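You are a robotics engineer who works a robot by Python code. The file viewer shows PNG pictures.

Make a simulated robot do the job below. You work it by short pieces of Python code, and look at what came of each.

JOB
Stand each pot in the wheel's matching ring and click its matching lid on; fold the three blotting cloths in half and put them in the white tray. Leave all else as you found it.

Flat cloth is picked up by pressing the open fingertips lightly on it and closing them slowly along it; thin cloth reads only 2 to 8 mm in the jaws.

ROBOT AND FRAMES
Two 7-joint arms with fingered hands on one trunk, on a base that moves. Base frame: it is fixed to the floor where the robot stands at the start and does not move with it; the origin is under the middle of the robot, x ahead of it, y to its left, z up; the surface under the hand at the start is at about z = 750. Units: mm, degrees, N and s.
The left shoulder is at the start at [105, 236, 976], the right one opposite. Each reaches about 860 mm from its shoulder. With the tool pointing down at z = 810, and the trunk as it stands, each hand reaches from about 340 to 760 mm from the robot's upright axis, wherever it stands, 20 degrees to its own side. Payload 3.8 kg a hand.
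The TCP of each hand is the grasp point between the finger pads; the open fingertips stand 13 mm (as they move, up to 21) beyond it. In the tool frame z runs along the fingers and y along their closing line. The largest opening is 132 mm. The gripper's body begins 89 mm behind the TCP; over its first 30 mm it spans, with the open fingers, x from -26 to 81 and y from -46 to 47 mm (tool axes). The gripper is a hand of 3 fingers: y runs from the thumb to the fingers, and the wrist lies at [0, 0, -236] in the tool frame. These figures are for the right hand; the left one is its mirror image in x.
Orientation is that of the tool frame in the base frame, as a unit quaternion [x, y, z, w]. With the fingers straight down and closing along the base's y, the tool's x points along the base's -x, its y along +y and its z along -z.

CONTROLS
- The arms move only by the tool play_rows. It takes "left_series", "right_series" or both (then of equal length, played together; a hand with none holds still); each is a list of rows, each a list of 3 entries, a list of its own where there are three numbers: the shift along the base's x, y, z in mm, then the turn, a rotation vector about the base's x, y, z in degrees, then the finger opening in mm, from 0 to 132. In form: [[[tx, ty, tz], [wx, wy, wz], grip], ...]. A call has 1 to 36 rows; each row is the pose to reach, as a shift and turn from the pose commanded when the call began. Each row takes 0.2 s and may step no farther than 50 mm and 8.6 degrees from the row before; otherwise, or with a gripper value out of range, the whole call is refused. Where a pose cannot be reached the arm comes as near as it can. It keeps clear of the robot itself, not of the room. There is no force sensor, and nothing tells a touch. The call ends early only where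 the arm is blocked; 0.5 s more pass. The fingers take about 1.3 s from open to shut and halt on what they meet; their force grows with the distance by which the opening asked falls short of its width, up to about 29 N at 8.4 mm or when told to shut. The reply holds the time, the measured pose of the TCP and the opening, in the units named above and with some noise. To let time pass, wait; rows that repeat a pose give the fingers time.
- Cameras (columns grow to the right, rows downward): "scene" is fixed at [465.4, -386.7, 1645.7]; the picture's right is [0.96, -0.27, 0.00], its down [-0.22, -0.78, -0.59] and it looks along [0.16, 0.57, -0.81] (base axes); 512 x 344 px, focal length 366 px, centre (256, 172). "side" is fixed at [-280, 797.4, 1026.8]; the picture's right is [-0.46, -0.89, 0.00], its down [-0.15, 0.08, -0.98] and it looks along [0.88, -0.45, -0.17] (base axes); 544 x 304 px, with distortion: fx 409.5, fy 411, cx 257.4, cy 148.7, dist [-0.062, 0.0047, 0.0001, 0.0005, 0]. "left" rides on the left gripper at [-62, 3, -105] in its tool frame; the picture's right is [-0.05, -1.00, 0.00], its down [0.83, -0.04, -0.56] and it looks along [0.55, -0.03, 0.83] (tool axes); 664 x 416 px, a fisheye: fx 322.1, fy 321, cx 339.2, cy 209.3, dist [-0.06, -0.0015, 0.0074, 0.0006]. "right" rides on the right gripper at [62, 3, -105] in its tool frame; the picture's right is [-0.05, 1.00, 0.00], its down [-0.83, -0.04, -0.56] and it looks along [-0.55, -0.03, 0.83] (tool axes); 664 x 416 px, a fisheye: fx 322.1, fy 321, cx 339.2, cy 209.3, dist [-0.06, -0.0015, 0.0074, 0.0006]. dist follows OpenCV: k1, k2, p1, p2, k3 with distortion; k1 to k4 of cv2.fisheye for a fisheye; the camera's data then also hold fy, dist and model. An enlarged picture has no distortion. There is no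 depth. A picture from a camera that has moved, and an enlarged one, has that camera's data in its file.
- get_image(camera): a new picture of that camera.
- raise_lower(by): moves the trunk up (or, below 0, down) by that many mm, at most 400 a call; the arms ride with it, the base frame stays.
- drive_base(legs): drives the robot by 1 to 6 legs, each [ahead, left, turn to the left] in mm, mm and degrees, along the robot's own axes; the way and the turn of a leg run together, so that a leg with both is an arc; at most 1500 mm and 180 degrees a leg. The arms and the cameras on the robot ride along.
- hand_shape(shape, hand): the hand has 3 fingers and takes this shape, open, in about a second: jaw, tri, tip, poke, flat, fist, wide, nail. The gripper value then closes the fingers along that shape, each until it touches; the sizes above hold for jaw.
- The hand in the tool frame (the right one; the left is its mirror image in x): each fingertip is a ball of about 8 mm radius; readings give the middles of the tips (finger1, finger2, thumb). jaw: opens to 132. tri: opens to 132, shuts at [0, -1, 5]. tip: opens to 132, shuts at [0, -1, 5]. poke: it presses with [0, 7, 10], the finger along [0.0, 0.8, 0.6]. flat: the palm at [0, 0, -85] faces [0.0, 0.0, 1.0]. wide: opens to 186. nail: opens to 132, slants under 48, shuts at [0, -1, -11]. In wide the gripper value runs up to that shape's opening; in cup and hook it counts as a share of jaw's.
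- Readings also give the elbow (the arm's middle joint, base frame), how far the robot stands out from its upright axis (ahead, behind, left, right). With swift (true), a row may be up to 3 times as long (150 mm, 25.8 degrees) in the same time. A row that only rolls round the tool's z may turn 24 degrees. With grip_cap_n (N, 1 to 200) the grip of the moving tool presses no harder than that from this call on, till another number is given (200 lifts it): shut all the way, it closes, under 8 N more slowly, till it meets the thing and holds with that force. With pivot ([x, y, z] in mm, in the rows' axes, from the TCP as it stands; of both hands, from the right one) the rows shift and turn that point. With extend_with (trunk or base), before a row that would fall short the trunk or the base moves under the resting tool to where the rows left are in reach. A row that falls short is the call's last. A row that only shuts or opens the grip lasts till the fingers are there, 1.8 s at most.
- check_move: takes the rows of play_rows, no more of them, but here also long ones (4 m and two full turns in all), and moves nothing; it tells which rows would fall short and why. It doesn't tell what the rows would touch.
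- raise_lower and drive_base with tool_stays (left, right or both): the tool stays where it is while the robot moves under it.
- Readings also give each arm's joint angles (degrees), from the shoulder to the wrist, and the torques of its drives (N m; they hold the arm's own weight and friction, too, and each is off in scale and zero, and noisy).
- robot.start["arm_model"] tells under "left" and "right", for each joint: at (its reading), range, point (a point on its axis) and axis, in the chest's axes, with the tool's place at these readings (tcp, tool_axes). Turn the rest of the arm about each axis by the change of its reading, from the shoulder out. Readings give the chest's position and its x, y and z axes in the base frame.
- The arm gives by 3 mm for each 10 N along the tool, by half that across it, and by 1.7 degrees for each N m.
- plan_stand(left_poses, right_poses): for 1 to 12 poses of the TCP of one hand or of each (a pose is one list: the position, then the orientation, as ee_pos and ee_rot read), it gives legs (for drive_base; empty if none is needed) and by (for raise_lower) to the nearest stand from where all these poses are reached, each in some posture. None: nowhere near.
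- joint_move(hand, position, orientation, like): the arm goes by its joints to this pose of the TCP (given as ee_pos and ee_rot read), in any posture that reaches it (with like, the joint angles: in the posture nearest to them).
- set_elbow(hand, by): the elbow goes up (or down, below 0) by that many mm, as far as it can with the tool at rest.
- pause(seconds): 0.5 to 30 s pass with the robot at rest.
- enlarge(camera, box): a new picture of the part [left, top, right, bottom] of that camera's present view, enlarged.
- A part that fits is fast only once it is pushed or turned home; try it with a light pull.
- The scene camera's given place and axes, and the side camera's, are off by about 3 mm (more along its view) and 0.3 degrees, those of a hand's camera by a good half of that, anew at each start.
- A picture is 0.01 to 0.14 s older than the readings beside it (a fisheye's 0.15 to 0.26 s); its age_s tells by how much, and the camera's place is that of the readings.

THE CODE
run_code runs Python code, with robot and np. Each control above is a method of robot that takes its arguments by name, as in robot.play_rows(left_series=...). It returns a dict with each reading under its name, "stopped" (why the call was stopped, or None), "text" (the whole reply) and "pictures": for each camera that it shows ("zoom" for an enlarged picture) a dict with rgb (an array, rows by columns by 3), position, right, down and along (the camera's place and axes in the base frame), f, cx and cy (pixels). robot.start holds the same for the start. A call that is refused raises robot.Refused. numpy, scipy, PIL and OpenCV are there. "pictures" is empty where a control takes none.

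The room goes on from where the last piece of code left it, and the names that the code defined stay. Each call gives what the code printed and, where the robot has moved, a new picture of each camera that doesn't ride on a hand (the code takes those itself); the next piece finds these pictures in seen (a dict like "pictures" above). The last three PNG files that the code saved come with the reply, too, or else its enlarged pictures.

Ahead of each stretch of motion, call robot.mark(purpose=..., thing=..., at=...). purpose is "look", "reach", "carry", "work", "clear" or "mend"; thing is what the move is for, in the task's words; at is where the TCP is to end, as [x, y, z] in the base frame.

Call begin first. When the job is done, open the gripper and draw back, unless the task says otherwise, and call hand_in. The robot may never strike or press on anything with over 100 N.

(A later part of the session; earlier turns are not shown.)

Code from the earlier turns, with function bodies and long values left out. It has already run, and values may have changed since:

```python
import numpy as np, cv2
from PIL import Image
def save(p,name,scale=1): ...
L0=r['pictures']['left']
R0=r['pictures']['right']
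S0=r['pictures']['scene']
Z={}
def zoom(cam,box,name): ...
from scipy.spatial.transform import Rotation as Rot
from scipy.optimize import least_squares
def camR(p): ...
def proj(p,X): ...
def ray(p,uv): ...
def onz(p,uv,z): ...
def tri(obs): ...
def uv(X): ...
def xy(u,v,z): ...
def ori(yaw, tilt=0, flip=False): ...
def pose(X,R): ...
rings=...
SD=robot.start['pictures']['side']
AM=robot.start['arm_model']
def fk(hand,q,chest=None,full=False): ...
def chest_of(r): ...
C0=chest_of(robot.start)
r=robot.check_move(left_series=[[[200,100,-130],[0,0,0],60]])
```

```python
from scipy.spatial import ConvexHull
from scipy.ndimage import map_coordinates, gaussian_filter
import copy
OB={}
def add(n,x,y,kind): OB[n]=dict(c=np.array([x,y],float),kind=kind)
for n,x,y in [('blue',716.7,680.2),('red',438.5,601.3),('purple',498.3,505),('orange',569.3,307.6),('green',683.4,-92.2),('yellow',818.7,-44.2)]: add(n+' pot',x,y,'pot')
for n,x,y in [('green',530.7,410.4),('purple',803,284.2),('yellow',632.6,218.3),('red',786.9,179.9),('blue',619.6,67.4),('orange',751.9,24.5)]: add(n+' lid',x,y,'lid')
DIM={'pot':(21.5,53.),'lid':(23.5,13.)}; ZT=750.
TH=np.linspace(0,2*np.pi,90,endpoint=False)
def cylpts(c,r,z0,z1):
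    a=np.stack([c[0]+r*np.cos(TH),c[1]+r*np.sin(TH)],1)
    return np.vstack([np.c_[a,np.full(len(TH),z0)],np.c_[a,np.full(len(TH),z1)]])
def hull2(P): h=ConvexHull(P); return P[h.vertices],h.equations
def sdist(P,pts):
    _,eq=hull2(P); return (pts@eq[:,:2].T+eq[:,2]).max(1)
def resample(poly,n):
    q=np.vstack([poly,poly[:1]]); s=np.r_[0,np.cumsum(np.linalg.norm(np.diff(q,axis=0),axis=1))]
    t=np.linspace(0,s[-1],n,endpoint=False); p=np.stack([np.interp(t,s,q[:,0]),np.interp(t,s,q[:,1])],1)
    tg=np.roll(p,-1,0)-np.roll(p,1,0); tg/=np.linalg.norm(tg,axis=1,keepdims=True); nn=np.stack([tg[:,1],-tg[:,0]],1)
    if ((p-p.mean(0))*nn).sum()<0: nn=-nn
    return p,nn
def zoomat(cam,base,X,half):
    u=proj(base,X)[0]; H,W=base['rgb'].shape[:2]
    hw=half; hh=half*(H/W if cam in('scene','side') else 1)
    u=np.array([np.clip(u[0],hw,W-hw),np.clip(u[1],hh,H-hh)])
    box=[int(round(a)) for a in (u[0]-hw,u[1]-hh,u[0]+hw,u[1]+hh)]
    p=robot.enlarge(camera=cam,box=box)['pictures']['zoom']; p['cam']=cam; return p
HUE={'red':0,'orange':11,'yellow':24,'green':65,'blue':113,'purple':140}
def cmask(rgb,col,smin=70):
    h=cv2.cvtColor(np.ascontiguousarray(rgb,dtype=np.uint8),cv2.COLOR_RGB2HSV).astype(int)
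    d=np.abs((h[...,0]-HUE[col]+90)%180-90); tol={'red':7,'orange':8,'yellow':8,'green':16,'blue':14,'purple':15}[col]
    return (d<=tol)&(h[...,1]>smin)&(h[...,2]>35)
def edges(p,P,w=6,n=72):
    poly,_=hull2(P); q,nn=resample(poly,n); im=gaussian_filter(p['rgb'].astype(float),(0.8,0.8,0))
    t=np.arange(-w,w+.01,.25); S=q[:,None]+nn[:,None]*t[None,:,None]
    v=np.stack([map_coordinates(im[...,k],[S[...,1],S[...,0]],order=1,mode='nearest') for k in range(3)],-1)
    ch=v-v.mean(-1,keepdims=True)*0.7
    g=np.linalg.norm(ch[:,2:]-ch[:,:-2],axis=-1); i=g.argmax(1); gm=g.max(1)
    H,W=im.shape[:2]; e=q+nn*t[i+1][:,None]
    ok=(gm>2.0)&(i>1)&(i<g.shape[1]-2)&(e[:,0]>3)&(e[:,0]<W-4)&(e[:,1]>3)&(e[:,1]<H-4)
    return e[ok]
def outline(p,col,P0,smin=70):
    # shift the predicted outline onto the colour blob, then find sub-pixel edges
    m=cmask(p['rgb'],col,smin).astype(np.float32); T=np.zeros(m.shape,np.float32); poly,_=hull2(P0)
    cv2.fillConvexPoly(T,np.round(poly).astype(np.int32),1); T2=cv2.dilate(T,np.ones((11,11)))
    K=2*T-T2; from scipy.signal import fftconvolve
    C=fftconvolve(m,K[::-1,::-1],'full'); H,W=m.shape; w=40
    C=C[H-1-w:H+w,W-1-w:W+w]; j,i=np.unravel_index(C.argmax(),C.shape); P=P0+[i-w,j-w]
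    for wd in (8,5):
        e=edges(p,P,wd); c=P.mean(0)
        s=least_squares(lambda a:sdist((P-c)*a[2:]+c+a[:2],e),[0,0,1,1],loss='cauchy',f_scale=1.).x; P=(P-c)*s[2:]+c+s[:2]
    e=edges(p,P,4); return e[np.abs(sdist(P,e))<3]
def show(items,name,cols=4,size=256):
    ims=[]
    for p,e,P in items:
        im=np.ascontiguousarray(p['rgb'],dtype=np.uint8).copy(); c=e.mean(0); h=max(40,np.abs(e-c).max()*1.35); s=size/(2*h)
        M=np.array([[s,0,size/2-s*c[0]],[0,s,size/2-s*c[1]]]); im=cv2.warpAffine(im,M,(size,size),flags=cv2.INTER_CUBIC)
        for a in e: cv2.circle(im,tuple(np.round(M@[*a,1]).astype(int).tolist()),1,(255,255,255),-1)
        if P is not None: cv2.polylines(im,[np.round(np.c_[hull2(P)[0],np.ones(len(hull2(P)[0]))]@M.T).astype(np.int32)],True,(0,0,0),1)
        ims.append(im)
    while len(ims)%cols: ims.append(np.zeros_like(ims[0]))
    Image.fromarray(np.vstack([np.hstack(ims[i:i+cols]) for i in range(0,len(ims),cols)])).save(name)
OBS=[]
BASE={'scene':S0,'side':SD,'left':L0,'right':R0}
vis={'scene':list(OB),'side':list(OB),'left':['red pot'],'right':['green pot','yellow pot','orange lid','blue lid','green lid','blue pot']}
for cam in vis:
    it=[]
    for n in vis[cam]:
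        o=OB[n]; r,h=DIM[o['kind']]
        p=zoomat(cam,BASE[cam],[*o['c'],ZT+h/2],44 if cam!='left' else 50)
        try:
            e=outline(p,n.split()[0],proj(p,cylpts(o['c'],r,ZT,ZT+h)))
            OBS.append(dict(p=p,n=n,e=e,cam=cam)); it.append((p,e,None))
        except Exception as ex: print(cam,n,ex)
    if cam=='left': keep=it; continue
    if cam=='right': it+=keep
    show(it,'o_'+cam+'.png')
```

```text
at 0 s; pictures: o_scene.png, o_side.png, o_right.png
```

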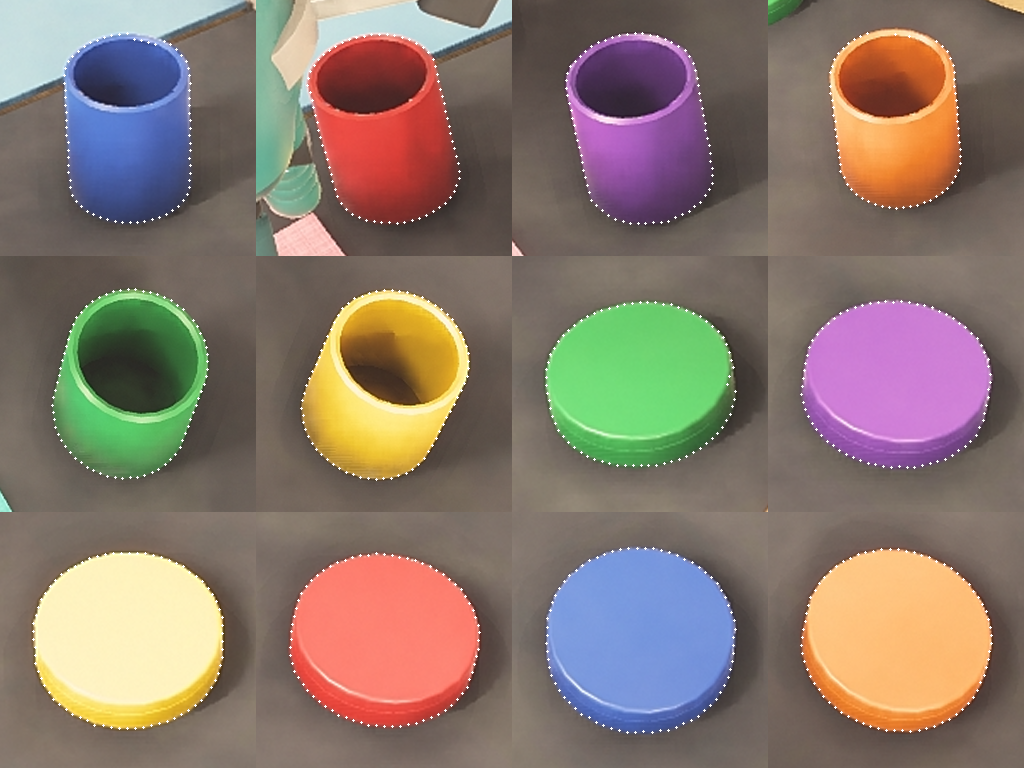

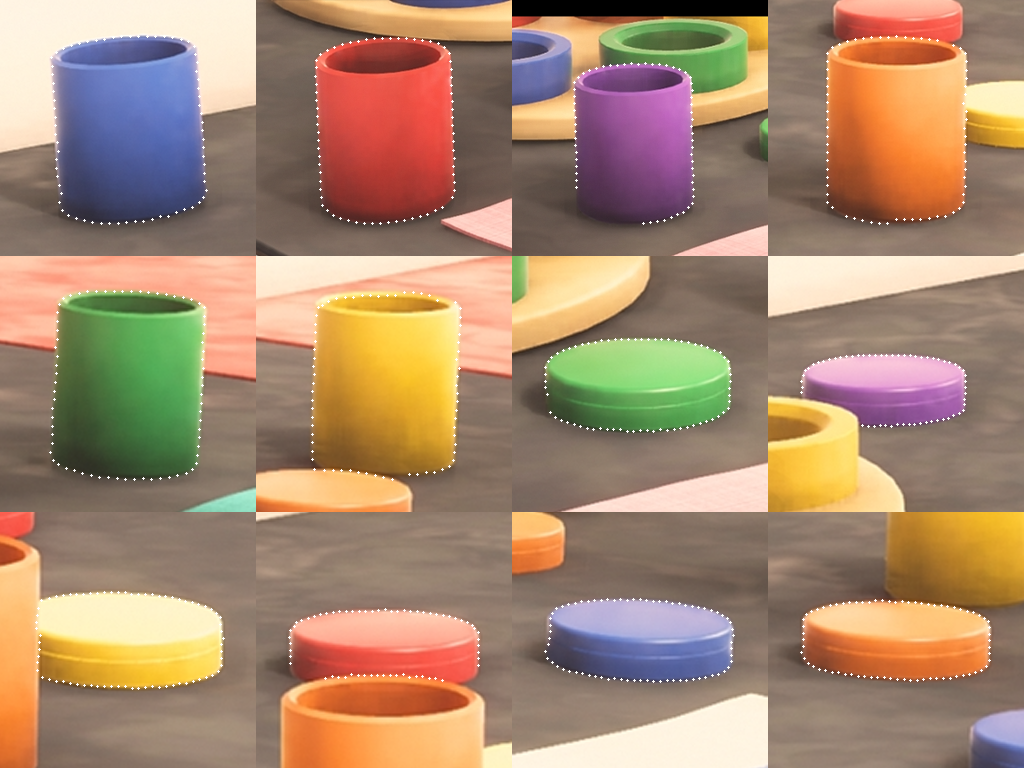

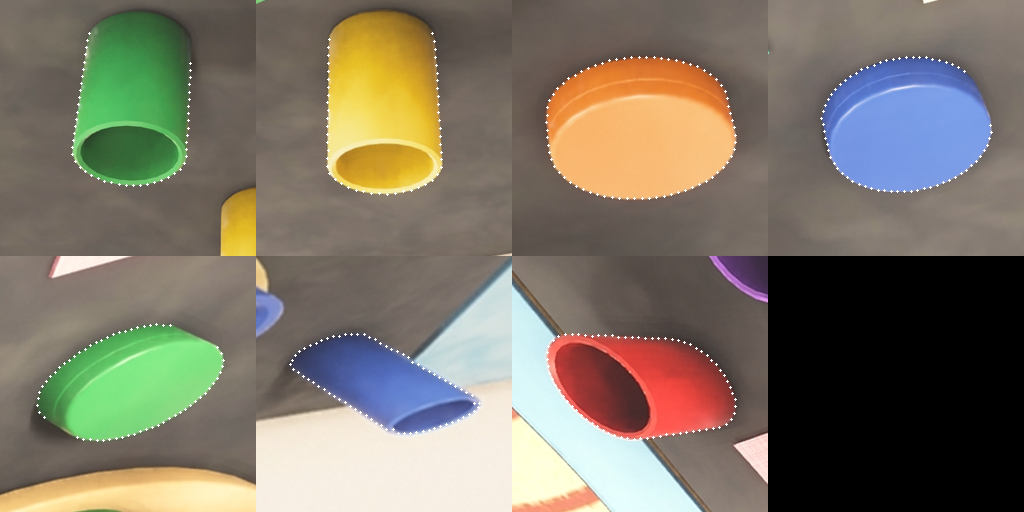

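```python
for n,v in rings.items(): add(n+' ring',*v,'ring')
DIM['ring']=(31.,20.); ZW=762.
it=[]
for cam in ('scene','side'):
    for n in rings:
        o=OB[n+' ring']; p=zoomat(cam,BASE[cam],[*o['c'],772],44)
        e=outline(p,n,proj(p,cylpts(o['c'],31,762,782)),110 if n in('yellow','orange') else 70)
        OBS.append(dict(p=p,n=n+' ring',e=e,cam=cam)); it.append((p,e,None))
show(it,'o_rings.png')
CC={'p_fl':onz(L0,np.array([163,148])/1.5,751)[0],'p_fr':onz(L0,np.array([460,15])/1.5,751)[0],'p_nr':onz(L0,np.array([548,359])/1.5,751)[0],'p_nl':onz(L0,np.array([294,404])/1.5,751)[0],
'c_nl':onz(L0,np.array([607,343])/1.5,751)[0],'c_nr':onz(R0,np.array([554,44])/1.5,751)[0],'c_fr':onz(R0,np.array([652,394])/1.5,751)[0],'c_fl':onz(S0,np.array([513,415])/2.5,751)[0],
't_nl':onz(R0,np.array([473,80])/1.5,751)[0],'t_nr':onz(R0,np.array([173,237])/1.5,751)[0],'t_fr':onz(R0,np.array([341,471])/1.5,751)[0],'t_fl':onz(R0,np.array([594,413])/1.5,751)[0]}
for k,v in CC.items(): print(k,v,uv(v))
cv={'scene':['p_fl','p_fr','p_nl','c_fr','c_fl','t_fr','t_fl'],'side':list(CC),'left':['p_fl','p_fr','p_nr','p_nl','c_nl','c_nr','t_nl'],'right':['p_fr','c_nr','c_nl','c_fr','t_nl','t_nr','t_fr','t_fl']}
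CP=[];ims=[]
for cam in cv:
    for k in cv[cam]:
        p=zoomat(cam,BASE[cam],CC[k],44); u=proj(p,CC[k])[0]; CP.append((cam,k,p,np.round(u).astype(int)))
        x,y=np.round(u).astype(int); im=cv2.copyMakeBorder(np.ascontiguousarray(p['rgb']),200,200,200,200,0)[y+200-40:y+200+40,x+200-40:x+200+40]
        im=cv2.resize(im,(160,160),interpolation=cv2.INTER_CUBIC); cv2.putText(im,f'{len(CP)-1} {cam[:2]} {k}',(2,12),0,.4,(0,255,0),1); ims.append(im)
while len(ims)%7: ims.append(ims[0]*0)
Image.fromarray(np.vstack([np.hstack(ims[i:i+7]) for i in range(0,len(ims),7)])).save('cc.png')
```

```text
p_fl [407.6 592.8 751. ] [577.7 428.8 751. ]
p_fr [480.3 354.7 751. ] [569.3 180.  751. ]
p_nr [222.2 280.2 751. ] [301.  193.1 751. ]
p_nl [149.2 515.9 751. ] [308.3 439.8 751. ]
c_nl [240.5 234.2 751. ] [303.4 143.7 751. ]
c_nr [316.6  -7.5 751. ] [ 297.1 -109.6  751. ]
c_fr [576.8  69.3 751. ] [ 568.1 -121.3  751. ]
c_fl [499.1 308.1 751. ] [572.  129.8 751. ]
t_nl [335.9 -53.  751. ] [ 300.6 -159.   751. ]
t_nr [ 408.8 -292.5  751. ] [ 292.  -409.1  751. ]
t_fr [ 670.4 -216.5  751. ] [ 564.2 -422.   751. ]
t_fl [593.8  22.4 751. ] [ 569.1 -171.2  751. ]
at 0 s; pictures: o_rings.png, cc.png
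```

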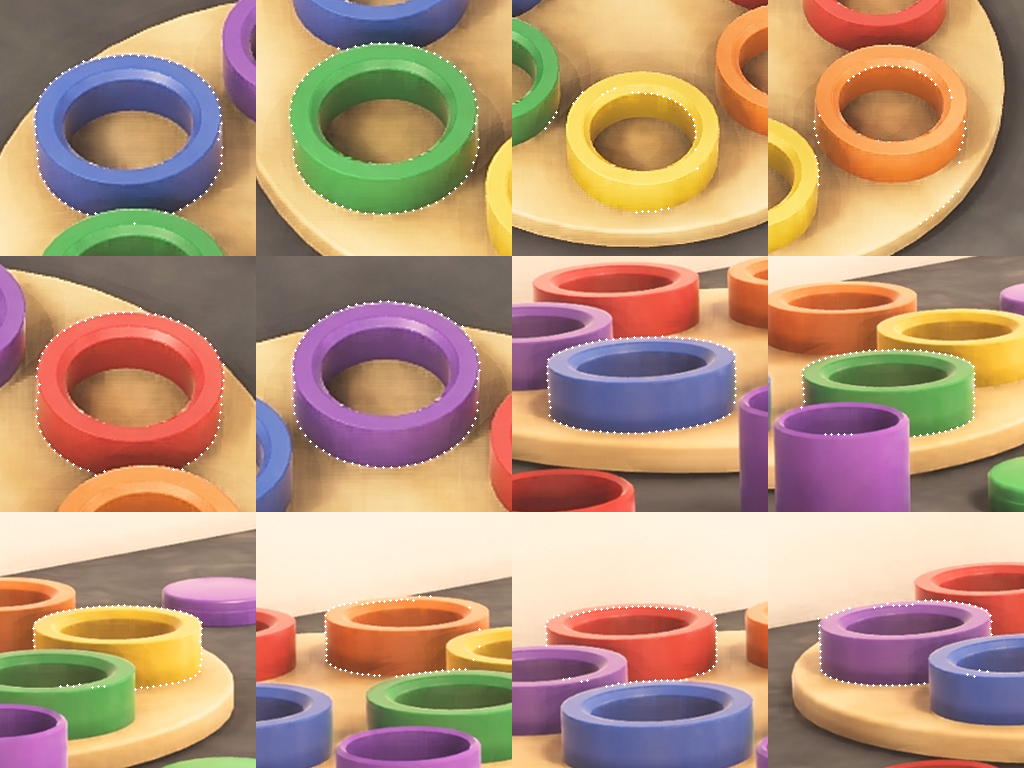

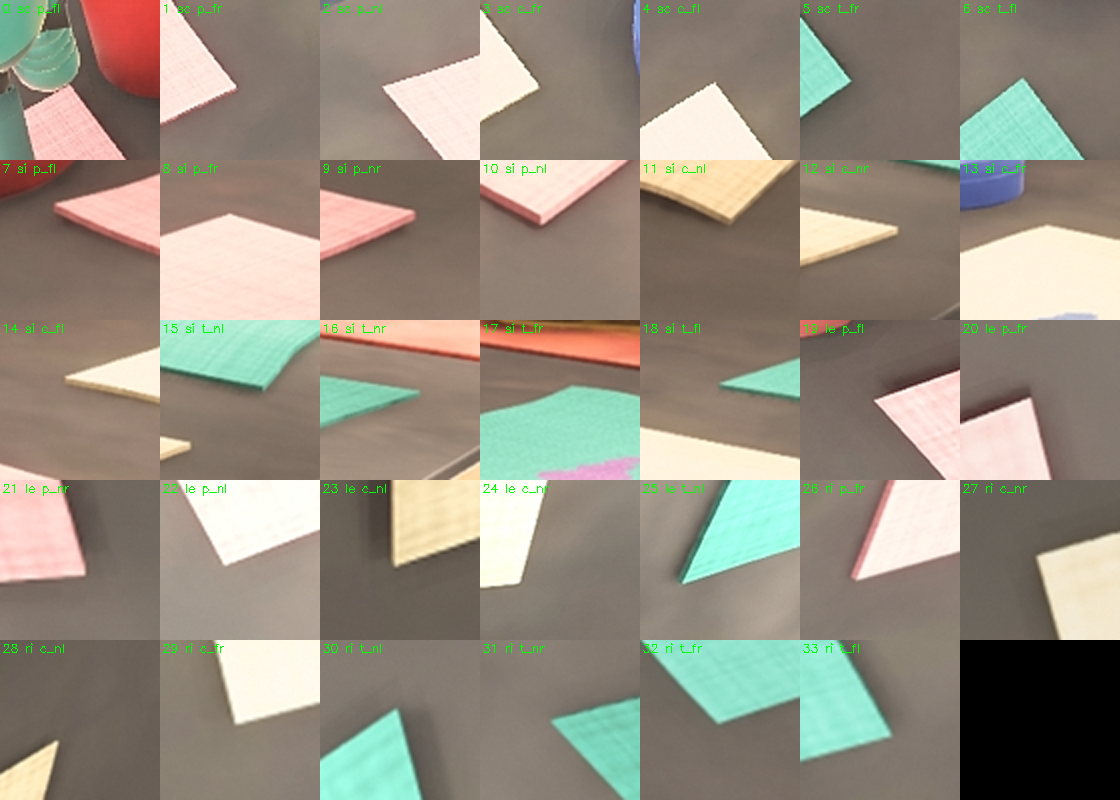

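```python
pk=[(70,85),(238,87),(383,87),(539,87),(716,82),(851,80),(1024,78),(54,205),(230,213),(415,211),(540,214),(729,215),(897,227),(1047,225),(65,377),(263,385),(419,391),(572,386),(720,383),(874,400),(1031,398),(85,574),(226,565),(395,566),(521,583),(683,583),(857,579),(1037,557),(58,741),(236,724),(398,708),(551,721),(719,724),(892,736)]
PT=[]
for i,((cam,k,p,u),(x,y)) in enumerate(zip(CP,pk)):
    PT.append(dict(cam=cam,k=k,p=p,uv=np.array([u[0]-40+(x-160*(i%7)+.5)/2-.5,u[1]-40+(y-160*(i//7)+.5)/2-.5])))
OBS=[o for o in OBS if not(o['cam']=='scene' and o['n'] in('yellow ring','orange ring'))]
ANCH=[('side',Z['zwr'],np.array([369.8,-35.1,1155.2]),np.array([277,101.])),('scene',Z['zwl'],np.array([406.3,321.2,1185.2]),np.array([213.5,149.5]))]
CAMS=['scene','side','left','right']; CAL={c:np.zeros(6) for c in CAMS}
def fix(p,cam=None,cal=None):
    cam=cam or p['cam']; a=(cal or CAL)[cam]; R=camR(p); q=dict(p)
    q['position']=p['position']+a[:3]@R; R2=Rot.from_rotvec(np.radians(a[3:])).as_matrix()@R
    q['right'],q['down'],q['along']=R2; return q
RN=['green','yellow','orange','red','purple','blue']
PAR=dict(zt=750.,potr=21.5,poth=53.,lidr=23.5,lidh=13.,ringr=31.,ringh=20.,wh=12.,wx=703.,wy=460.,wr=78.,wph=-163.,ch=2.)
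def ringc(P,n): a=np.radians(P['wph']+60*RN.index(n)); return np.array([P['wx']+P['wr']*np.cos(a),P['wy']+P['wr']*np.sin(a)])
def model(n,P,pos):
    col,kind=n.split()[:2]
    if kind=='ring': return cylpts(ringc(P,col),P['ringr'],P['zt']+P['wh'],P['zt']+P['wh']+P['ringh'])
    if kind=='in': return cylpts(pos[n],P['potr'],P['zt']+P['wh'],P['zt']+P['wh']+P['poth'])
    return cylpts(pos[n],P[kind+'r'],P['zt'],P['zt']+P[kind+'h'])
POS={n:o['c'].copy() for n,o in OB.items() if o['kind']!='ring'}; CXY={k:v[:2].copy() for k,v in CC.items()}
EXTRA=[]
def ba(verbose=True):
    global CAL,PAR,POS,CXY
    pk_,ok_,ck_=list(PAR),list(POS),list(CXY)
    x0=np.r_[np.concatenate([CAL[c] for c in CAMS]),[PAR[k] for k in pk_],np.concatenate([POS[k] for k in ok_]),np.concatenate([CXY[k] for k in ck_])]
    def un(x):
        cal={c:x[6*i:6*i+6] for i,c in enumerate(CAMS)}; j=24; P=dict(zip(pk_,x[j:j+len(pk_)])); j+=len(pk_)
        pos={k:x[j+2*i:j+2*i+2] for i,k in enumerate(ok_)}; j+=2*len(ok_); cx={k:x[j+2*i:j+2*i+2] for i,k in enumerate(ck_)}
        return cal,P,pos,cx
    def rob(r): return np.sign(r)*np.sqrt(np.log1p(r*r))
    def res(x,parts=False):
        cal,P,pos,cx=un(x); out=[]
        for o in OBS: out.append(rob(sdist(proj(fix(o['p'],o['cam'],cal),model(o['n'],P,pos)),o['e'])/o.get('s',1.))*o.get('w',0.3))
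        for o in PT: out.append(rob((proj(fix(o['p'],o['cam'],cal),[*cx[o['k']],P['zt']+P['ch']])[0]-o['uv'])/1.5))
        for cam,p,X,u in ANCH: out.append((proj(fix(p,cam,cal),X)[0]-u)/3.)
        for f in EXTRA: out.append(f(cal,P,pos))
        for c in CAMS: out.append(cal[c]/(np.array([3,3,6,.3,.3,.3]) if c in('scene','side') else np.array([1.8,1.8,3,.18,.18,.18])))
        out.append([(P['zt']-750)/2,(P['ch']-2.5)/1])
        return out if parts else np.concatenate(out)
    s=least_squares(res,x0,diff_step=None,x_scale=1.,max_nfev=25); CAL,PAR,POS,CXY=un(s.x)
    sd=np.sqrt(np.diag(np.linalg.pinv(s.jac.T@s.jac))); c2,P2,p2,_=un(sd)
    if verbose:
        for c in CAMS: print(c,np.round(CAL[c],2).tolist(),np.round(c2[c],2).tolist())
        print({k:(round(v,1),round(P2[k],1)) for k,v in PAR.items()})
        for k in POS: print(k,POS[k],p2[k],uv(np.r_[POS[k],0])[:2])
        print('outl',[round(float(np.median(np.abs(sdist(proj(fix(o['p'],o['cam']),model(o['n'],PAR,POS)),o['e'])))),1) for o in OBS])
        print('pts',[np.round(proj(fix(o['p'],o['cam']),[*CXY[o['k']],PAR['zt']+PAR['ch']])[0]-o['uv'],1).tolist() for o in PT])
        print('anch',[np.round(proj(fix(p,cam),X)[0]-u,1).tolist() for cam,p,X,u in ANCH])
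import time; t=time.time(); ba(); print(time.time()-t)
```

```text
scene [0.58, 0.94, -0.98, -0.19, -0.21, -0.11] [1.69, 1.49, 2.37, 0.08, 0.09, 0.08]
side [0.84, 3.53, 5.4, 0.05, 0.08, 0.16] [1.72, 1.1, 2.53, 0.03, 0.09, 0.03]
left [0.68, -0.65, -4.28, -0.1, -0.04, 0.04] [1.18, 1.04, 0.91, 0.12, 0.08, 0.09]
right [0.66, -0.69, -1.06, -0.02, -0.15, -0.09] [1.17, 0.98, 0.86, 0.06, 0.07, 0.08]
{'zt': (np.float64(750.6), np.float64(1.2)), 'potr': (np.float64(21.8), np.float64(0.1)), 'poth': (np.float64(49.7), np.float64(0.2)), 'lidr': (np.float64(25.4), np.float64(0.1)), 'lidh': (np.float64(11.0), np.float64(0.2)), 'ringr': (np.float64(32.8), np.float64(0.2)), 'ringh': (np.float64(17.9), np.float64(0.2)), 'wh': (np.float64(11.4), np.float64(0.2)), 'wx': (np.float64(708.3), np.float64(1.4)), 'wy': (np.float64(461.1), np.float64(1.4)), 'wr': (np.float64(77.9), np.float64(0.3)), 'wph': (np.float64(-162.9), np.float64(0.2)), 'ch': (np.float64(1.4), np.float64(0.2))}
blue pot [722.2 682.1] [1.6 1.9] [904.2 411.4]
red pot [441.6 603.6] [1.1 1.6] [613.3 428. ]
purple pot [501.7 506.5] [1.1 1.4] [638.7 316.6]
orange pot [572.1 309.4] [1.1 1.2] [641.5 107.4]
green pot [688.5 -93.3] [1.4 1.3] [ 621.2 -311.3]
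yellow pot [824.8 -45.5] [1.8 1.4] [ 765.6 -310.2]
green lid [534.6 412.5] [1.1 1.3] [639.4 217. ]
purple lid [807.8 285.9] [1.7 1.3] [856.9   8.9]
yellow lid [638.  221.1] [1.3 1.1] [675.2   2.5]
red lid [793.6 182.1] [1.6 1.3] [809.8 -84.8]
blue lid [625.3  69.3] [1.2 1.1] [ 614.1 -137. ]
orange lid [757.7  26.5] [1.6 1.2] [ 725.5 -220.3]
outl [0.5, 0.6, 0.4, 0.3, 0.3, 0.4, 0.2, 0.2, 0.2, 0.2, 0.2, 0.2, 0.5, 0.5, 0.5, 0.5, 0.6, 0.6, 0.4, 0.5, 0.5, 0.4, 0.6, 0.4, 0.7, 0.4, 0.6, 0.3, 0.3, 0.3, 0.4, 0.2, 0.2, 0.3, 0.2, 0.2, 0.3, 0.4, 0.8, 1.0, 0.4]
pts [[-0.0, 0.4], [-1.0, -0.1], [0.0, 0.1], [-0.2, -0.6], [-0.3, 0.0], [0.7, -0.1], [-0.8, -0.2], [-0.3, 0.5], [0.3, -1.0], [0.2, 1.7], [0.1, -0.0], [-0.2, 0.0], [0.1, -0.7], [0.5, -0.8], [-0.1, -1.7], [-0.9, 0.6], [0.2, -0.7], [-0.2, 0.4], [-0.4, -0.7], [0.3, -0.3], [-0.1, -0.0], [0.0, -0.3], [-0.1, -0.0], [0.1, 0.2], [0.4, -0.1], [-0.3, 0.2], [-0.0, 0.4], [0.2, -0.2], [0.1, 0.1], [-0.0, 0.1], [-0.3, -0.0], [0.1, -0.0], [-0.0, -0.7], [-0.2, 0.1]]
anch [[-0.7, -2.1], [0.9, 1.8]]
13.583130359649658
at 0 s; pictures: none, as the robot has not moved
```

```python
fs=lambda n:fix(Z[n],'scene'); fd=lambda n:fix(Z[n],'side')
zoom('scene',[400,170,490,260],'zsc'); zoom('scene',[175,0,275,70],'zsl'); zoom('scene',[420,60,512,135],'zsb')
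print('red shelf corner',*tri([(fix(S0,'scene'),(1156/2.5,603/2.5)),(fd('zs2'),(231,85))]))
```

```text
zsc {'position': [465.4, -386.7, 1645.7], 'right': [0.9626, -0.2709, 0.0], 'down': [-0.2185, -0.7767, -0.5908], 'along': [0.16, 0.5687, -0.8068], 'f': 1399.2, 'cx': -466.4, 'cy': 7.6, 'age_s': 0.05, 'rgb': (344, 512, 3)}
zsl {'position': [465.4, -386.7, 1645.7], 'right': [0.9626, -0.2709, 0.0], 'down': [-0.2185, -0.7767, -0.5908], 'along': [0.16, 0.5687, -0.8068], 'f': 1798.9, 'cx': 408.3, 'cy': 845.3, 'age_s': 0.05, 'rgb': (344, 512, 3)}
zsb {'position': [465.4, -386.7, 1645.7], 'right': [0.9626, -0.2709, 0.0], 'down': [-0.2185, -0.7767, -0.5908], 'along': [0.16, 0.5687, -0.8068], 'f': 1679.0, 'cx': -662.2, 'cy': 513.7, 'age_s': 0.05, 'rgb': (344, 512, 3)}
red shelf corner [ 838.5 -235.9 1136.1] [[0.7, -1.9], [1.2, 0.9]]
at 0 s; pictures: zsc.png, zsl.png, zsb.png
```

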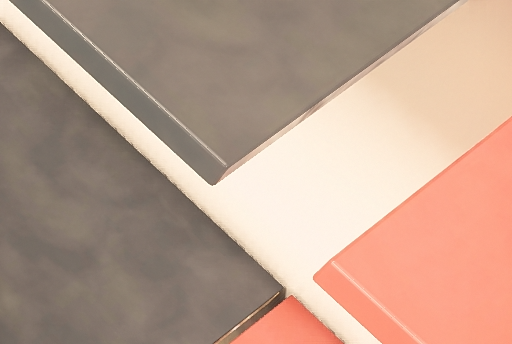

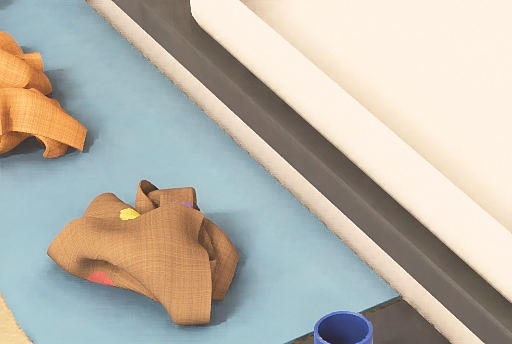

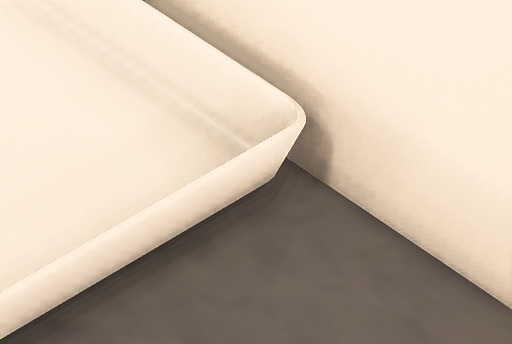

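```python
tb=onz(fs('zsc'),[(280,291),(0,24)],750.5); tb2=onz(fs('zsl'),[(401,297),(85,0)],750.5); print('table back',tb,tb2)
d=tb2[0]-tb[0]; print('angle',np.degrees(np.arctan2(d[1],d[0]))-90)
for z in (1116,1118,1120,1122):
    a=onz(fs('zsc'),[(215,184),(10,0)],z); a2=onz(fs('zsl'),[(114,0),(494,343)],z); b=onz(fd('zsh'),[(346,133),(61,189)],z)
    d=a2[0]-a[0]; d/=np.linalg.norm(d); n=np.array([d[1],-d[0],0])
    print(z,a[0],b,'off',(b[0]-a[0])@n,'ang',np.degrees(np.arctan2(d[1],d[0]))-90)
for z in (1136,1138,1140):
    print(z,onz(fs('zsc'),[(229,166)],z),onz(fd('zsh'),[(345,83)],z),onz(fs('zsb'),[(288,158),(511,309)],z))
```

```text
table back [[1078.8 -129.3  750.5]
 [ 998.   130.4  750.5]] [[ 792.   770.6  750.5]
 [ 626.9 1285.2  750.5]]
angle 17.679330341125876
1116 [ 830.4 -183.7 1116. ] [[ 503.3  673.5 1116. ]
 [ 744.9  749.9 1116. ]] off -46.38266781341712 ang 17.991275839234717
1118 [ 829.  -184.4 1118. ] [[ 519.9  670.9 1118. ]
 [ 766.7  748.9 1118. ]] off -29.793258515627095 ang 17.991275839234717
1120 [ 827.7 -185.2 1120. ] [[ 536.6  668.3 1120. ]
 [ 788.5  748.  1120. ]] off -13.203849217837083 ang 17.991275839234717
1122 [ 826.3 -186.  1122. ] [[ 553.3  665.7 1122. ]
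 [ 810.4  747.  1122. ]] off 3.3855600799529872 ang 17.991275839234703
1136 [[ 827.  -185.4 1136. ]] [[ 532.5  668.4 1136. ]] [[1033.5   47.4 1136. ]
 [1067.5  -58.3 1136. ]]
1138 [[ 825.6 -186.2 1138. ]] [[ 546.8  666.1 1138. ]] [[1031.3   45.7 1138. ]
 [1065.2  -59.6 1138. ]]
1140 [[ 824.2 -187.  1140. ]] [[ 561.   663.9 1140. ]] [[1029.1   43.9 1140. ]
 [1062.8  -60.9 1140. ]]
at 0 s; pictures: none, as the robot has not moved
```

```python
TA=np.radians(17.8); U=np.array([np.cos(TA),np.sin(TA),0]); V=np.array([-np.sin(TA),np.cos(TA),0])
def chest_at(x,y,hd,c0=np.array([58.5,0,978.1]),R0=C0[1]):
    Rz=Rot.from_euler('z',hd,degrees=True).as_matrix(); return np.array([x,y,0])+Rz@c0,Rz@R0
def ik(hand,X,R,chest,q0,w=0.02):
    rg=np.array(AM[hand]['range'],float); Rm=R.as_matrix(); q0=np.clip(np.array(q0,float),rg[:,0]+.1,rg[:,1]-.1)
    def f(q):
        t,Rt=fk(hand,q,chest); return np.r_[t-X,np.degrees(Rot.from_matrix(Rt@Rm.T).as_rotvec())*3,(q-q0)*w]
    s=least_squares(f,q0,bounds=(rg[:,0],rg[:,1])); return s.x,np.linalg.norm(s.fun[:6])
ch=chest_at(83,37,-18); q=robot.start['left_joint angles']
def rc(n,z): return np.r_[ringc(PAR,n),z]
seq=[]
for n,yp,yr in [('red',18,18),('purple',18,18),('orange',18,18),('blue',35,18),('yellow',-15,10),('green',-15,10)]:
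    seq+=[(n+' pot',np.r_[POS[n+' pot'],797],ori(yp,20)),(n+' ring',rc(n,830),ori(yr,20))]
for n in ['red','purple','orange','blue','yellow','green']:
    seq+=[(n+' lid',np.r_[POS[n+' lid'],772],ori(0,0)),(n+' ring',rc(n,838),ori(10,0))]
for n,X,R in seq:
    q,e=ik('left',X,R,ch,q); t,Rt,pts=fk('left',q,ch,True); print(n,uv(X),q,round(e,1),'elbow',uv(pts[3]),'wrist',uv(pts[5]))
print(uv(onz(fix(L0,'left'),np.array([(370,412),(600,367),(800,316)])/1.5,750.5)))
```

```text
red pot [605.  439.7 797. ] [  26.9  147.   -98.4  103.9   40.8   48.4 -172. ] 43.0 elbow [ 468.1  290.7 1206. ] wrist [ 562.2  494.  1007.7]
red ring [893.3 221.6 830. ] [  0.6 147.  -27.1  74.6 -10.4  40.9 -89.6] 0.1 elbow [ 538.4  216.5 1171.7] wrist [ 812.5  221.4 1052.1]
purple pot [632.5 328.8 797. ] [106.4 147.  -90.  125.4 -86.2  69.4 -48.2] 45.2 elbow [ 365.9  434.  1099.5] wrist [ 613.8  286.5 1020.5]
purple ring [855.1 289.5 830. ] [111.1 122.4 -86.8  87.  -81.5  66.7 -62.2] 0.0 elbow [ 493.7  390.7 1071.3] wrist [ 774.3  289.2 1052.1]
orange pot [639.3 119.7 797. ] [113.5 126.1 -80.8 144.  -97.9  74.9  -5.7] 0.0 elbow [ 475.6  401.1 1075.7] wrist [ 558.6  119.4 1019.1]
orange ring [853.6 154.6 830. ] [113.8 110.3 -81.5  94.3 -90.3  73.4 -41.2] 0.0 elbow [ 545.5  348.6 1060.5] wrist [ 772.8  154.3 1052.1]
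blue pot [896.2 428.7 797. ] [107.5 115.5 -98.5  57.2 -68.8  60.8 -72.2] 0.0 elbow [ 524.3  370.9 1057.5] wrist [ 819.   404.7 1019.1]
blue ring [777.2 290.4 830. ] [107.6 135.3 -84.9 106.5 -82.4  64.1 -55.1] 0.0 elbow [ 429.4  419.4 1089.5] wrist [ 696.5  290.1 1052.1]
yellow pot [ 771.4 -295.4  797. ] [127.2  50.4 -87.5  66.1 -92.8  72.6 -41.5] 0.0 elbow [ 615.9   34.  1032.3] wrist [ 703.5 -251.7 1019.1]
yellow ring [775.7 155.5 830. ] [124.7 121.6 -90.5 113.5 -91.2  73.3 -41. ] 0.0 elbow [ 498.1  390.9 1061.4] wrist [ 695.7  166.5 1052.1]
green pot [ 627.1 -299.4  797. ] [131.7  51.4 -89.1  94.5 -96.9  76.5 -13.2] 0.0 elbow [ 612.3   36.5 1055.3] wrist [ 559.1 -255.6 1019.1]
green ring [737.5 223.4 830. ] [128.7 135.5 -94.2 119.4 -90.7  74.2 -49.3] 0.0 elbow [ 432.3  431.1 1047.6] wrist [ 657.5  234.3 1052.1]
red lid [811.3 -69.3 772. ] [123.5  74.1 -92.3  70.8 -75.8  82.9 -49.6] 0.0 elbow [ 630.6  167.3 1037.8] wrist [ 811.3  -69.3 1008.3]
red ring [893.3 221.6 838. ] [122.5  93.6 -92.7  46.3 -74.6  92.9 -82.6] 0.0 elbow [ 599.4  271.8 1051.2] wrist [ 893.3  221.6 1074.3]
purple lid [856.6  25.3 772. ] [120.5  81.7 -92.4  64.7 -74.7  83.3 -63.7] 0.0 elbow [ 623.8  211.1 1035.4] wrist [ 856.7   25.3 1008.3]
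purple ring [855.1 289.5 838. ] [120.9 106.6 -92.3  58.3 -74.5  91.8 -83.9] 0.0 elbow [ 559.8  333.1 1057. ] wrist [ 855.2  289.5 1074.3]
orange lid [ 729.6 -206.4  772. ] [127.   57.5 -91.4  70.5 -76.3  83.2 -32.7] 0.0 elbow [ 625.7   72.6 1036.9] wrist [ 729.6 -206.4 1008.3]
orange ring [853.6 154.6 838. ] [125.7  97.6 -92.5  67.5 -75.3  91.4 -65.2] 0.0 elbow [ 587.6  290.5 1059.5] wrist [ 853.6  154.6 1074.3]
blue lid [ 616.6 -125.1  772. ] [128.1  75.1 -91.  110.6 -79.3  79.6 -10.2] 0.0 elbow [ 626.6  169.8 1056.6] wrist [ 616.7 -125.2 1008.3]
blue ring [777.2 290.4 838. ] [126.2 122.  -94.2  85.  -76.7  91.7 -72.2] 0.0 elbow [ 496.7  392.7 1058.6] wrist [ 777.3  290.4 1074.3]
yellow lid [675.   15.5 772. ] [125.6  98.7 -93.9 115.2 -79.4  79.1 -30. ] 0.0 elbow [ 584.6  296.  1059. ] wrist [ 675.1   15.4 1008.3]
yellow ring [775.7 155.5 838. ] [127.8 110.1 -91.9  92.4 -75.9  90.8 -52.5] 0.0 elbow [ 546.2  346.9 1062.9] wrist [ 775.7  155.5 1074.3]
green lid [635.1 229.3 772. ] [125.  137.2 -99.4 125.7 -81.3  81.  -58.3] 0.0 elbow [ 421.7  434.5 1050.6] wrist [ 635.2  229.2 1008.3]
green ring [737.5 223.4 838. ] [128.7 122.8 -92.9 100.4 -76.7  92.  -57.1] 0.0 elbow [ 493.5  395.4 1057.4] wrist [ 737.6  223.4 1074.3]
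[[275.2 370.9 750.5]
 [277.2 156.7 750.5]
 [279.5 -35.9 750.5]]
at 0 s; pictures: none, as the robot has not moved
```

```python
def ik2(hand,X,R,chest,q0,ez,w=0.01):
    rg=np.array(AM[hand]['range'],float); Rm=R.as_matrix(); q0=np.clip(np.array(q0,float),rg[:,0]+.1,rg[:,1]-.1)
    def f(q):
        t,Rt,pts=fk(hand,q,chest,True); return np.r_[t-X,np.degrees(Rot.from_matrix(Rt@Rm.T).as_rotvec())*3,(q-q0)*w,(pts[3][2]-ez)*0.05]
    s=least_squares(f,q0,bounds=(rg[:,0],rg[:,1])); return s.x,np.linalg.norm(s.fun[:6])
for hd,bx,by in ((-18,83,37),(-13,90,20)):
  ch=chest_at(bx,by,hd); print(hd,uv(np.array([bx,by,0])))
  for ez in (930,1000):
    for n,X,R in [seq[i] for i in (0,1,2,4,6,8,11,13,22)]:
        q,e=ik2('left',X,R,ch,[90,100,-50,100,-80,90,-50],ez); t,Rt,pts=fk('left',q,ch,True); print(ez,n,q,round(e,1),'elbow',uv(pts[3]))
```

```text
-18 [90.3  9.9  0. ]
930 red pot [  26.7  147.   -98.3  103.9   40.9   48.5 -172. ] 43.0 elbow [ 468.6  290.3 1205.9]
930 red ring [  45.6   84.3   18.3   77.8 -116.1   98.3  -61.1] 0.0 elbow [566.4 340.4 930.8]
930 purple pot [108.6 147.  -90.8 125.5 -86.9  70.9 -48. ] 45.3 elbow [ 365.6  436.5 1093.2]
930 orange pot [ 170.   131.5 -129.5  143.  -106.3   93.6  -10. ] 0.3 elbow [486.2 407.6 981.9]
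930 blue pot [ 170.   120.4 -141.    55.1  -90.    69.8  -70.5] 0.5 elbow [ 520.1  380.8 1021.2]
930 yellow pot [ 106.6   41.2  -42.2   65.5 -125.5   94.4  -49.1] 0.0 elbow [610.5  18.7 931.2]
930 green ring [ 170.   141.2 -117.9  118.6 -103.8   94.9  -52. ] 0.1 elbow [451.  424.4 948.3]
930 red ring [  84.4   79.2   -4.3   44.9 -126.6  115.   -86.7] 0.2 elbow [616.7 251.9 964.2]
930 green lid [ 167.5  145.9 -122.5  124.7  -94.7  105.4  -57.6] 0.0 elbow [428.6 431.5 931.6]
1000 red pot [  26.7  147.   -98.4  103.9   40.9   48.5 -172. ] 43.0 elbow [ 468.5  290.4 1205.9]
1000 red ring [ 79.3 110.9 -51.3  79.6 -83.1  70.  -56.5] 0.2 elbow [ 543.4  350.8 1059.1]
1000 purple pot [107.7 147.  -90.5 125.4 -86.6  70.3 -48. ] 45.2 elbow [ 365.7  435.6 1095.7]
1000 orange pot [ 160.9  129.1 -122.4  143.3 -104.7   89.6   -8.8] 0.0 elbow [ 485.1  408.8 1002.7]
1000 blue pot [ 170.   120.2 -141.4   54.8  -89.6   69.8  -70.7] 0.1 elbow [ 520.7  380.1 1022. ]
1000 yellow pot [ 119.8   49.2  -72.6   66.  -102.9   79.9  -42.6] 0.0 elbow [619.7  34.8 999.6]
1000 green ring [ 149.2  137.1 -106.7  119.1  -96.7   83.8  -50. ] 0.0 elbow [ 440.   433.4 1001.7]
1000 red ring [  92.    88.5  -36.4   45.3 -100.3  105.2  -82.1] 0.0 elbow [ 607.6  271.5 1001.3]
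1000 green lid [ 144.7  139.8 -111.3  125.4  -87.    91.   -57.3] 0.0 elbow [ 423.2  440.2 1001.4]
-13 [91.8 -8.5  0. ]
930 red pot [  29.3  147.   -92.6  103.5   38.2   45.2 -172. ] 41.4 elbow [ 440.9  306.9 1206.1]
930 red ring [  60.    82.2    5.3   74.9 -117.4   98.   -63.1] 0.0 elbow [561.9 331.2 931.4]
930 purple pot [111.  147.  -91.4 126.3 -87.1  66.2 -52.1] 24.9 elbow [ 328.5  443.1 1086.6]
930 orange pot [ 170.   124.1 -132.2  140.9 -105.1   87.5   -9.9] 0.4 elbow [ 476.   407.4 1010.6]
930 blue pot [  45.2   84.1   24.9   50.5 -125.1   90.4  -76.7] 0.0 elbow [535.8 364.2 932. ]
930 yellow pot [ 108.5   35.5  -42.1   62.3 -127.1   94.   -51.8] 0.0 elbow [597.7  14.  931.3]
930 green ring [ 170.   134.1 -122.3  116.3 -101.1   89.2  -51.8] 0.2 elbow [441.7 427.  974.9]
930 red ring [  94.8   71.4   -4.5   38.5 -138.1  115.   -92.1] 0.2 elbow [613.5 229.6 968.1]
930 green lid [ 170.   139.2 -128.   122.3  -93.4  101.4  -58.2] 0.1 elbow [423.4 432.8 951.3]
1000 red pot [  29.3  147.   -92.6  103.5   38.2   45.2 -172. ] 41.4 elbow [ 440.8  306.9 1206.1]
1000 red ring [ 65.7  97.1 -21.2  75.3 -97.3  82.5 -58.3] 0.0 elbow [ 547.5  350.4 1001.1]
1000 purple pot [109.5 147.  -90.8 126.3 -86.7  65.3 -52.2] 24.9 elbow [ 328.6  441.5 1090.7]
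1000 orange pot [ 170.   124.  -132.2  140.8 -105.    87.5   -9.8] 0.1 elbow [ 476.6  407.  1011.3]
1000 blue pot [ 36.  100.   -3.1  49.8 -89.4  73.7 -71.6] 0.0 elbow [ 521.7  378.  1001.3]
1000 yellow pot [ 121.4   43.6  -73.1   62.8 -102.6   79.3  -44.9] 0.0 elbow [607.8  31.  999.7]
1000 green ring [ 157.4  131.5 -114.4  116.6  -97.4   83.6  -50.8] 0.0 elbow [ 436.9  430.2 1002.3]
1000 red ring [ 101.6   80.8  -41.    38.8 -105.7  105.7  -86. ] 0.0 elbow [ 604.9  252.9 1001.5]
1000 green lid [ 151.1  133.9 -117.1  123.   -87.4   91.   -58. ] 0.0 elbow [ 420.5  437.5 1001.9]
at 0 s; pictures: none, as the robot has not moved
```

```python
for hd,bx,by in ((0,85,20),(0,75,60),(6,75,50)):
  ch=chest_at(bx,by,hd); print(hd,uv(np.array([bx,by,0])))
  q=robot.start['left_joint angles']
  for n,X,R in [('red pot',np.r_[POS['red pot'],797],ori(35,22)),('red ring',rc('red',830),ori(22,22)),('purple pot',np.r_[POS['purple pot'],797],ori(22,22)),('purple ring',rc('purple',830),ori(22,22)),
     ('orange pot',np.r_[POS['orange pot'],797],ori(15,22)),('orange ring',rc('orange',830),ori(15,22)),('blue pot',np.r_[POS['blue pot'],797],ori(38,26)),('blue ring',rc('blue',830),ori(25,26)),('yellow pot',np.r_[POS['yellow pot'],797],ori(-22,26))]:
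        q,e=ik2('left',X,R,ch,q,1030); t,Rt,pts=fk('left',q,ch,True); print(n,q,round(e,1),'elbow',uv(pts[3]))
```

```text
0 [87.  -6.9  0. ]
red pot [ 130.6  144.1 -101.9  122.6  -97.5   69.9  -46.8] 0.0 elbow [ 235.2  502.1 1030.7]
red ring [117.3  80.4 -77.7  66.7 -94.2  74.8 -53.1] 0.0 elbow [ 536.   344.4 1031. ]
purple pot [ 137.7  132.3 -105.7  129.3  -99.6   71.6  -40.5] 0.0 elbow [ 303.9  499.7 1030.9]
purple ring [108.8  92.6 -70.5  77.1 -92.9  74.1 -55.2] 0.0 elbow [ 493.   401.9 1032. ]
orange pot [ 102.9   95.2  -61.6  133.3 -102.3   82.6   -8.6] 0.0 elbow [ 481.   414.4 1030.3]
orange ring [116.   80.9 -73.9  80.8 -96.6  76.7 -46.5] 0.0 elbow [ 534.2  347.9 1029.5]
blue pot [113.   90.9 -88.9  54.1 -85.7  61.5 -60.3] 0.0 elbow [ 500.6  394.3 1029.1]
blue ring [ 67.2 104.4 -28.7 101.9 -97.8  73.5 -38.6] 0.0 elbow [ 432.   452.2 1034. ]
yellow pot [132.9  23.2 -93.9  43.7 -83.5  61.5 -61.1] 0.0 elbow [ 540.9   28.5 1027.1]
0 [89.8 34.2  0. ]
red pot [ 131.8  141.7 -101.7  128.7  -99.8   72.3  -38. ] 0.0 elbow [ 251.8  544.  1030.9]
red ring [118.7  76.9 -78.   68.1 -95.9  76.  -48. ] 0.0 elbow [ 548.4  367.6 1030.9]
purple pot [ 142.8  127.5 -109.4  133.1 -101.9   74.3  -31.5] 0.0 elbow [ 334.9  535.4 1031.3]
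purple ring [111.4  89.7 -71.9  80.1 -95.   75.5 -49.1] 0.0 elbow [ 507.1  430.2 1031.9]
orange pot [ 111.8   87.4  -69.5  131.7 -103.2   85.2   -2.4] 0.0 elbow [ 515.2  420.6 1030. ]
orange ring [118.2  76.3 -75.2  80.5 -97.9  77.9 -42.1] 0.0 elbow [ 549.7  365.4 1029.8]
blue pot [112.6  90.8 -85.7  61.5 -91.3  63.5 -51.8] 0.0 elbow [ 503.6  435.  1029.5]
blue ring [  88.4  101.2  -48.4  105.3 -100.6   76.4  -32.1] 0.0 elbow [ 454.6  479.9 1032.4]
yellow pot [133.1   5.9 -98.5  13.4 -71.9  63.6 -75.5] 1.3 elbow [ 489.    -6.7 1000.6]
6 [86.7 24.7  0. ]
red pot [ 138.   131.3 -106.4  125.3 -100.6   72.6  -36.5] 0.0 elbow [ 255.3  550.8 1031.8]
red ring [122.6  65.7 -81.   58.1 -94.3  74.9 -52.6] 0.0 elbow [ 537.1  346.7 1030.8]
purple pot [ 167.   118.2 -133.2  127.9 -103.3   73.9  -31.4] 0.0 elbow [ 334.8  535.1 1033.9]
purple ring [118.   79.4 -77.5  72.4 -94.4  74.8 -52.2] 0.0 elbow [ 499.7  416.3 1032.2]
orange pot [ 116.7   79.6  -73.9  126.5 -103.7   84.    -5.4] 0.0 elbow [ 498.7  418.1 1030.1]
orange ring [121.8  66.2 -77.8  72.2 -97.1  76.8 -46. ] 0.0 elbow [ 535.9  350.1 1029.8]
blue pot [119.7  79.  -93.7  51.7 -87.   62.3 -56. ] 0.0 elbow [ 501.4  414.6 1029.2]
blue ring [ 107.8   92.3  -66.7  100.2 -101.6   76.1  -33.9] 0.0 elbow [ 448.6  473.1 1031.1]
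yellow pot [132.4  -0.1 -85.3  11.  -84.6  61.1 -77.4] 15.0 elbow [465.6   0.8 994.1]
at 0 s; pictures: none, as the robot has not moved
```

```python
from scipy.spatial.transform import Slerp
ST={'r':robot.start}
def rd(r,quiet=False):
    ST['r']=r
    if not quiet:
        print('t',r['time'],'stopped',r['stopped'],'base',r['robot x, y, heading'],'chest',r['chest position'])
        for h in ('left','right'): print(' ',h,r[h+'_ee_pos'],r[h+'_ee_rot'],'w',r[h+'_width'],'q',r[h+'_joint angles'],'elbow uv',uv(np.array(r[h+'_elbow'])))
        for k in r:
            if 'short' in k or 'block' in k: print(k,r[k])
    return r
CMD={}
def sync(h,g=None):
    r=ST['r']; CMD[h]=[np.array(r[h+'_ee_pos'],float),Rot.from_quat(r[h+'_ee_rot']),g if g is not None else CMD[h][2]]
sync('left',132); sync('right',132)
def dense(start,wps):
    # waypoints: (pos, rot or None, grip or None, speed mm/s, corner radius)
    P=[start[0]];R=[start[1]];G=[start[2]];S=[];B=[]
    for w in wps:
        P.append(np.array(w[0],float)); R.append(w[1] if w[1] is not None else R[-1]); G.append(w[2] if w[2] is not None else G[-1]); S.append(w[3] if len(w)>3 else 200); B.append(w[4] if len(w)>4 else 0)
    F=[np.r_[p,np.degrees((r*R[0].inv()).as_rotvec()),g] for p,r,g in zip(P,R,G)]
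    ln=lambda d:max(np.linalg.norm(d[:3]),np.linalg.norm(d[3:6])*5.8,abs(d[6])*0.5,1e-3)
    L=[ln(F[i+1]-F[i]) for i in range(len(wps))]; out=[F[0]]; sp=[S[0]]; cur=F[0]
    for i in range(len(wps)):
        b=min(B[i],L[i]*0.5 if i else L[i]*0.8,L[i+1]*(0.5 if i<len(wps)-2 else 0.8)) if i<len(wps)-1 else 0
        a=F[i+1]-(F[i+1]-F[i])*b/L[i]
        for t in np.linspace(0,1,max(2,int(ln(a-cur))+1))[1:]: out.append(cur+(a-cur)*t); sp.append(S[i])
        cur=a
        if b>0:
            c=F[i+1]+(F[i+2]-F[i+1])*b/L[i+1]
            for t in np.linspace(0,1,max(3,int(2*b)))[1:]: out.append((1-t)**2*a+2*t*(1-t)*F[i+1]+t*t*c); sp.append(min(S[i]*(1-t)+S[i+1]*t,40+5*b))
            cur=c
    out=np.array(out); ds=np.array([ln(d) for d in np.diff(out,axis=0)]); v=np.array(sp,float); v[0]=v[-1]=12; A=420
    for i in range(1,len(v)): v[i]=min(v[i],np.sqrt(v[i-1]**2+2*A*ds[i-1]))
    for i in range(len(v)-2,-1,-1): v[i]=min(v[i],np.sqrt(v[i+1]**2+2*A*ds[i]))
    T=np.r_[0,np.cumsum(2*ds/(v[1:]+v[:-1]))]; return out,T,[P[-1],R[-1],G[-1]]
def mkrows(plans):
    D={h:dense(CMD[h],w) for h,w in plans.items()}; n=max(1,int(np.ceil(max(d[1][-1] for d in D.values())/0.2))); rows={}
    for h,(o,T,_) in D.items():
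        t=np.linspace(0,T[-1],n+1)[1:]; s=np.stack([np.interp(t,T,o[:,k]) for k in range(7)],1)
        rows[h+'_series']=[[(a[:3]-CMD[h][0]).round(2).tolist(),a[3:6].round(3).tolist(),float(np.clip(round(a[6],1),0,132))] for a in s]
    return rows,{h:d[2] for h,d in D.items()}
def go(left=None,right=None,check=True,dry=False,quiet=False,**kw):
    plans={h:w for h,w in (('left',left),('right',right)) if w}; rows,end=mkrows(plans)
    if check or dry:
        c=robot.check_move(**rows)
        if 'every row is in reach' not in c['text'] or dry:
            print(len(list(rows.values())[0]),'rows:',c['text']); 
            if dry: return
            raise RuntimeError('not in reach')
    r=rd(robot.play_rows(**rows,**kw),quiet)
    for h in plans: CMD[h]=end[h]
    if not quiet:
        for h in plans: print('  err',h,np.array(r[h+'_ee_pos'])-CMD[h][0],np.degrees((Rot.from_quat(r[h+'_ee_rot'])*CMD[h][1].inv()).as_rotvec()))
    if r['stopped']: print(r['text']); raise RuntimeError('stopped')
    return r
def grip(left=None,right=None,n=1,quiet=False,**kw):
    rows={}
    for h,g in (('left',left),('right',right)):
        if g is not None:
            rows[h+'_series']=[[[0,0,0],[0,0,0],float(a)] for a in np.linspace(CMD[h][2],g,n+1)[1:]]; CMD[h][2]=g
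    return rd(robot.play_rows(**rows,**kw),quiet)
def pic(cam,name=None,scale=1.5):
    r=robot.get_image(camera=cam); p=r['pictures'][cam]; p['cam']=cam
    if name: save(p,name,scale)
    return p
robot.mark(purpose='reach',thing='red pot',at=[481,377,949])
r=rd(robot.drive_base(legs=[[75,55,0]])); print(r['text'][:300]); print(r['pictures'].keys())
sync('left'); sync('right')
p=pic('left','l.png'); print(p['position'],p['along'])
p=pic('left'); print(p['position'],np.round(p['along'],4).tolist())
```

```text
t 1.5 stopped None base [74.6, 54.0, 0.1] chest [134.3, 55.5, 978.4]
  left [480.8, 376.8, 949.6] [-0.001, 1.0, 0.0, 0.001] w 131.9 q [102.0, 96.4, -30.0, 116.7, -63.5, 115.2, -34.4] elbow uv [ 471.1  459.4 1046.2]
  right [445.5, 21.6, 918.3] [0.0, 1.0, 0.0, 0.002] w 132.2 q [123.4, 43.6, -46.0, 117.7, 109.6, -114.2, 16.9] elbow uv [ 399.7 -383.  1025.3]
time: 1.5
left_ee_pos: [480.8, 376.8, 949.6]
left_ee_rot: [-0.001, 1.0, 0.0, 0.001]
left_width: 131.9
left_shape: jaw
left_fingertips: [[-11.9, 74.6, 5.3], [11.5, 73.4, 4.7], [0.9, -75.4, 3.7]]
left_joint angles: [102.0, 96.4, -30.0, 116.7, -63.5, 115.2, -34.4]
left_joint torques: [7.76, 6.59, 4.66,
dict_keys([])
[ 542.   380.9 1052.6] [-0.6 -0.  -0.8]
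[ 542.   380.9 1052.6] [-0.5558, -0.0301, -0.8307]
at 2 s; pictures: scene, side, l.png
```

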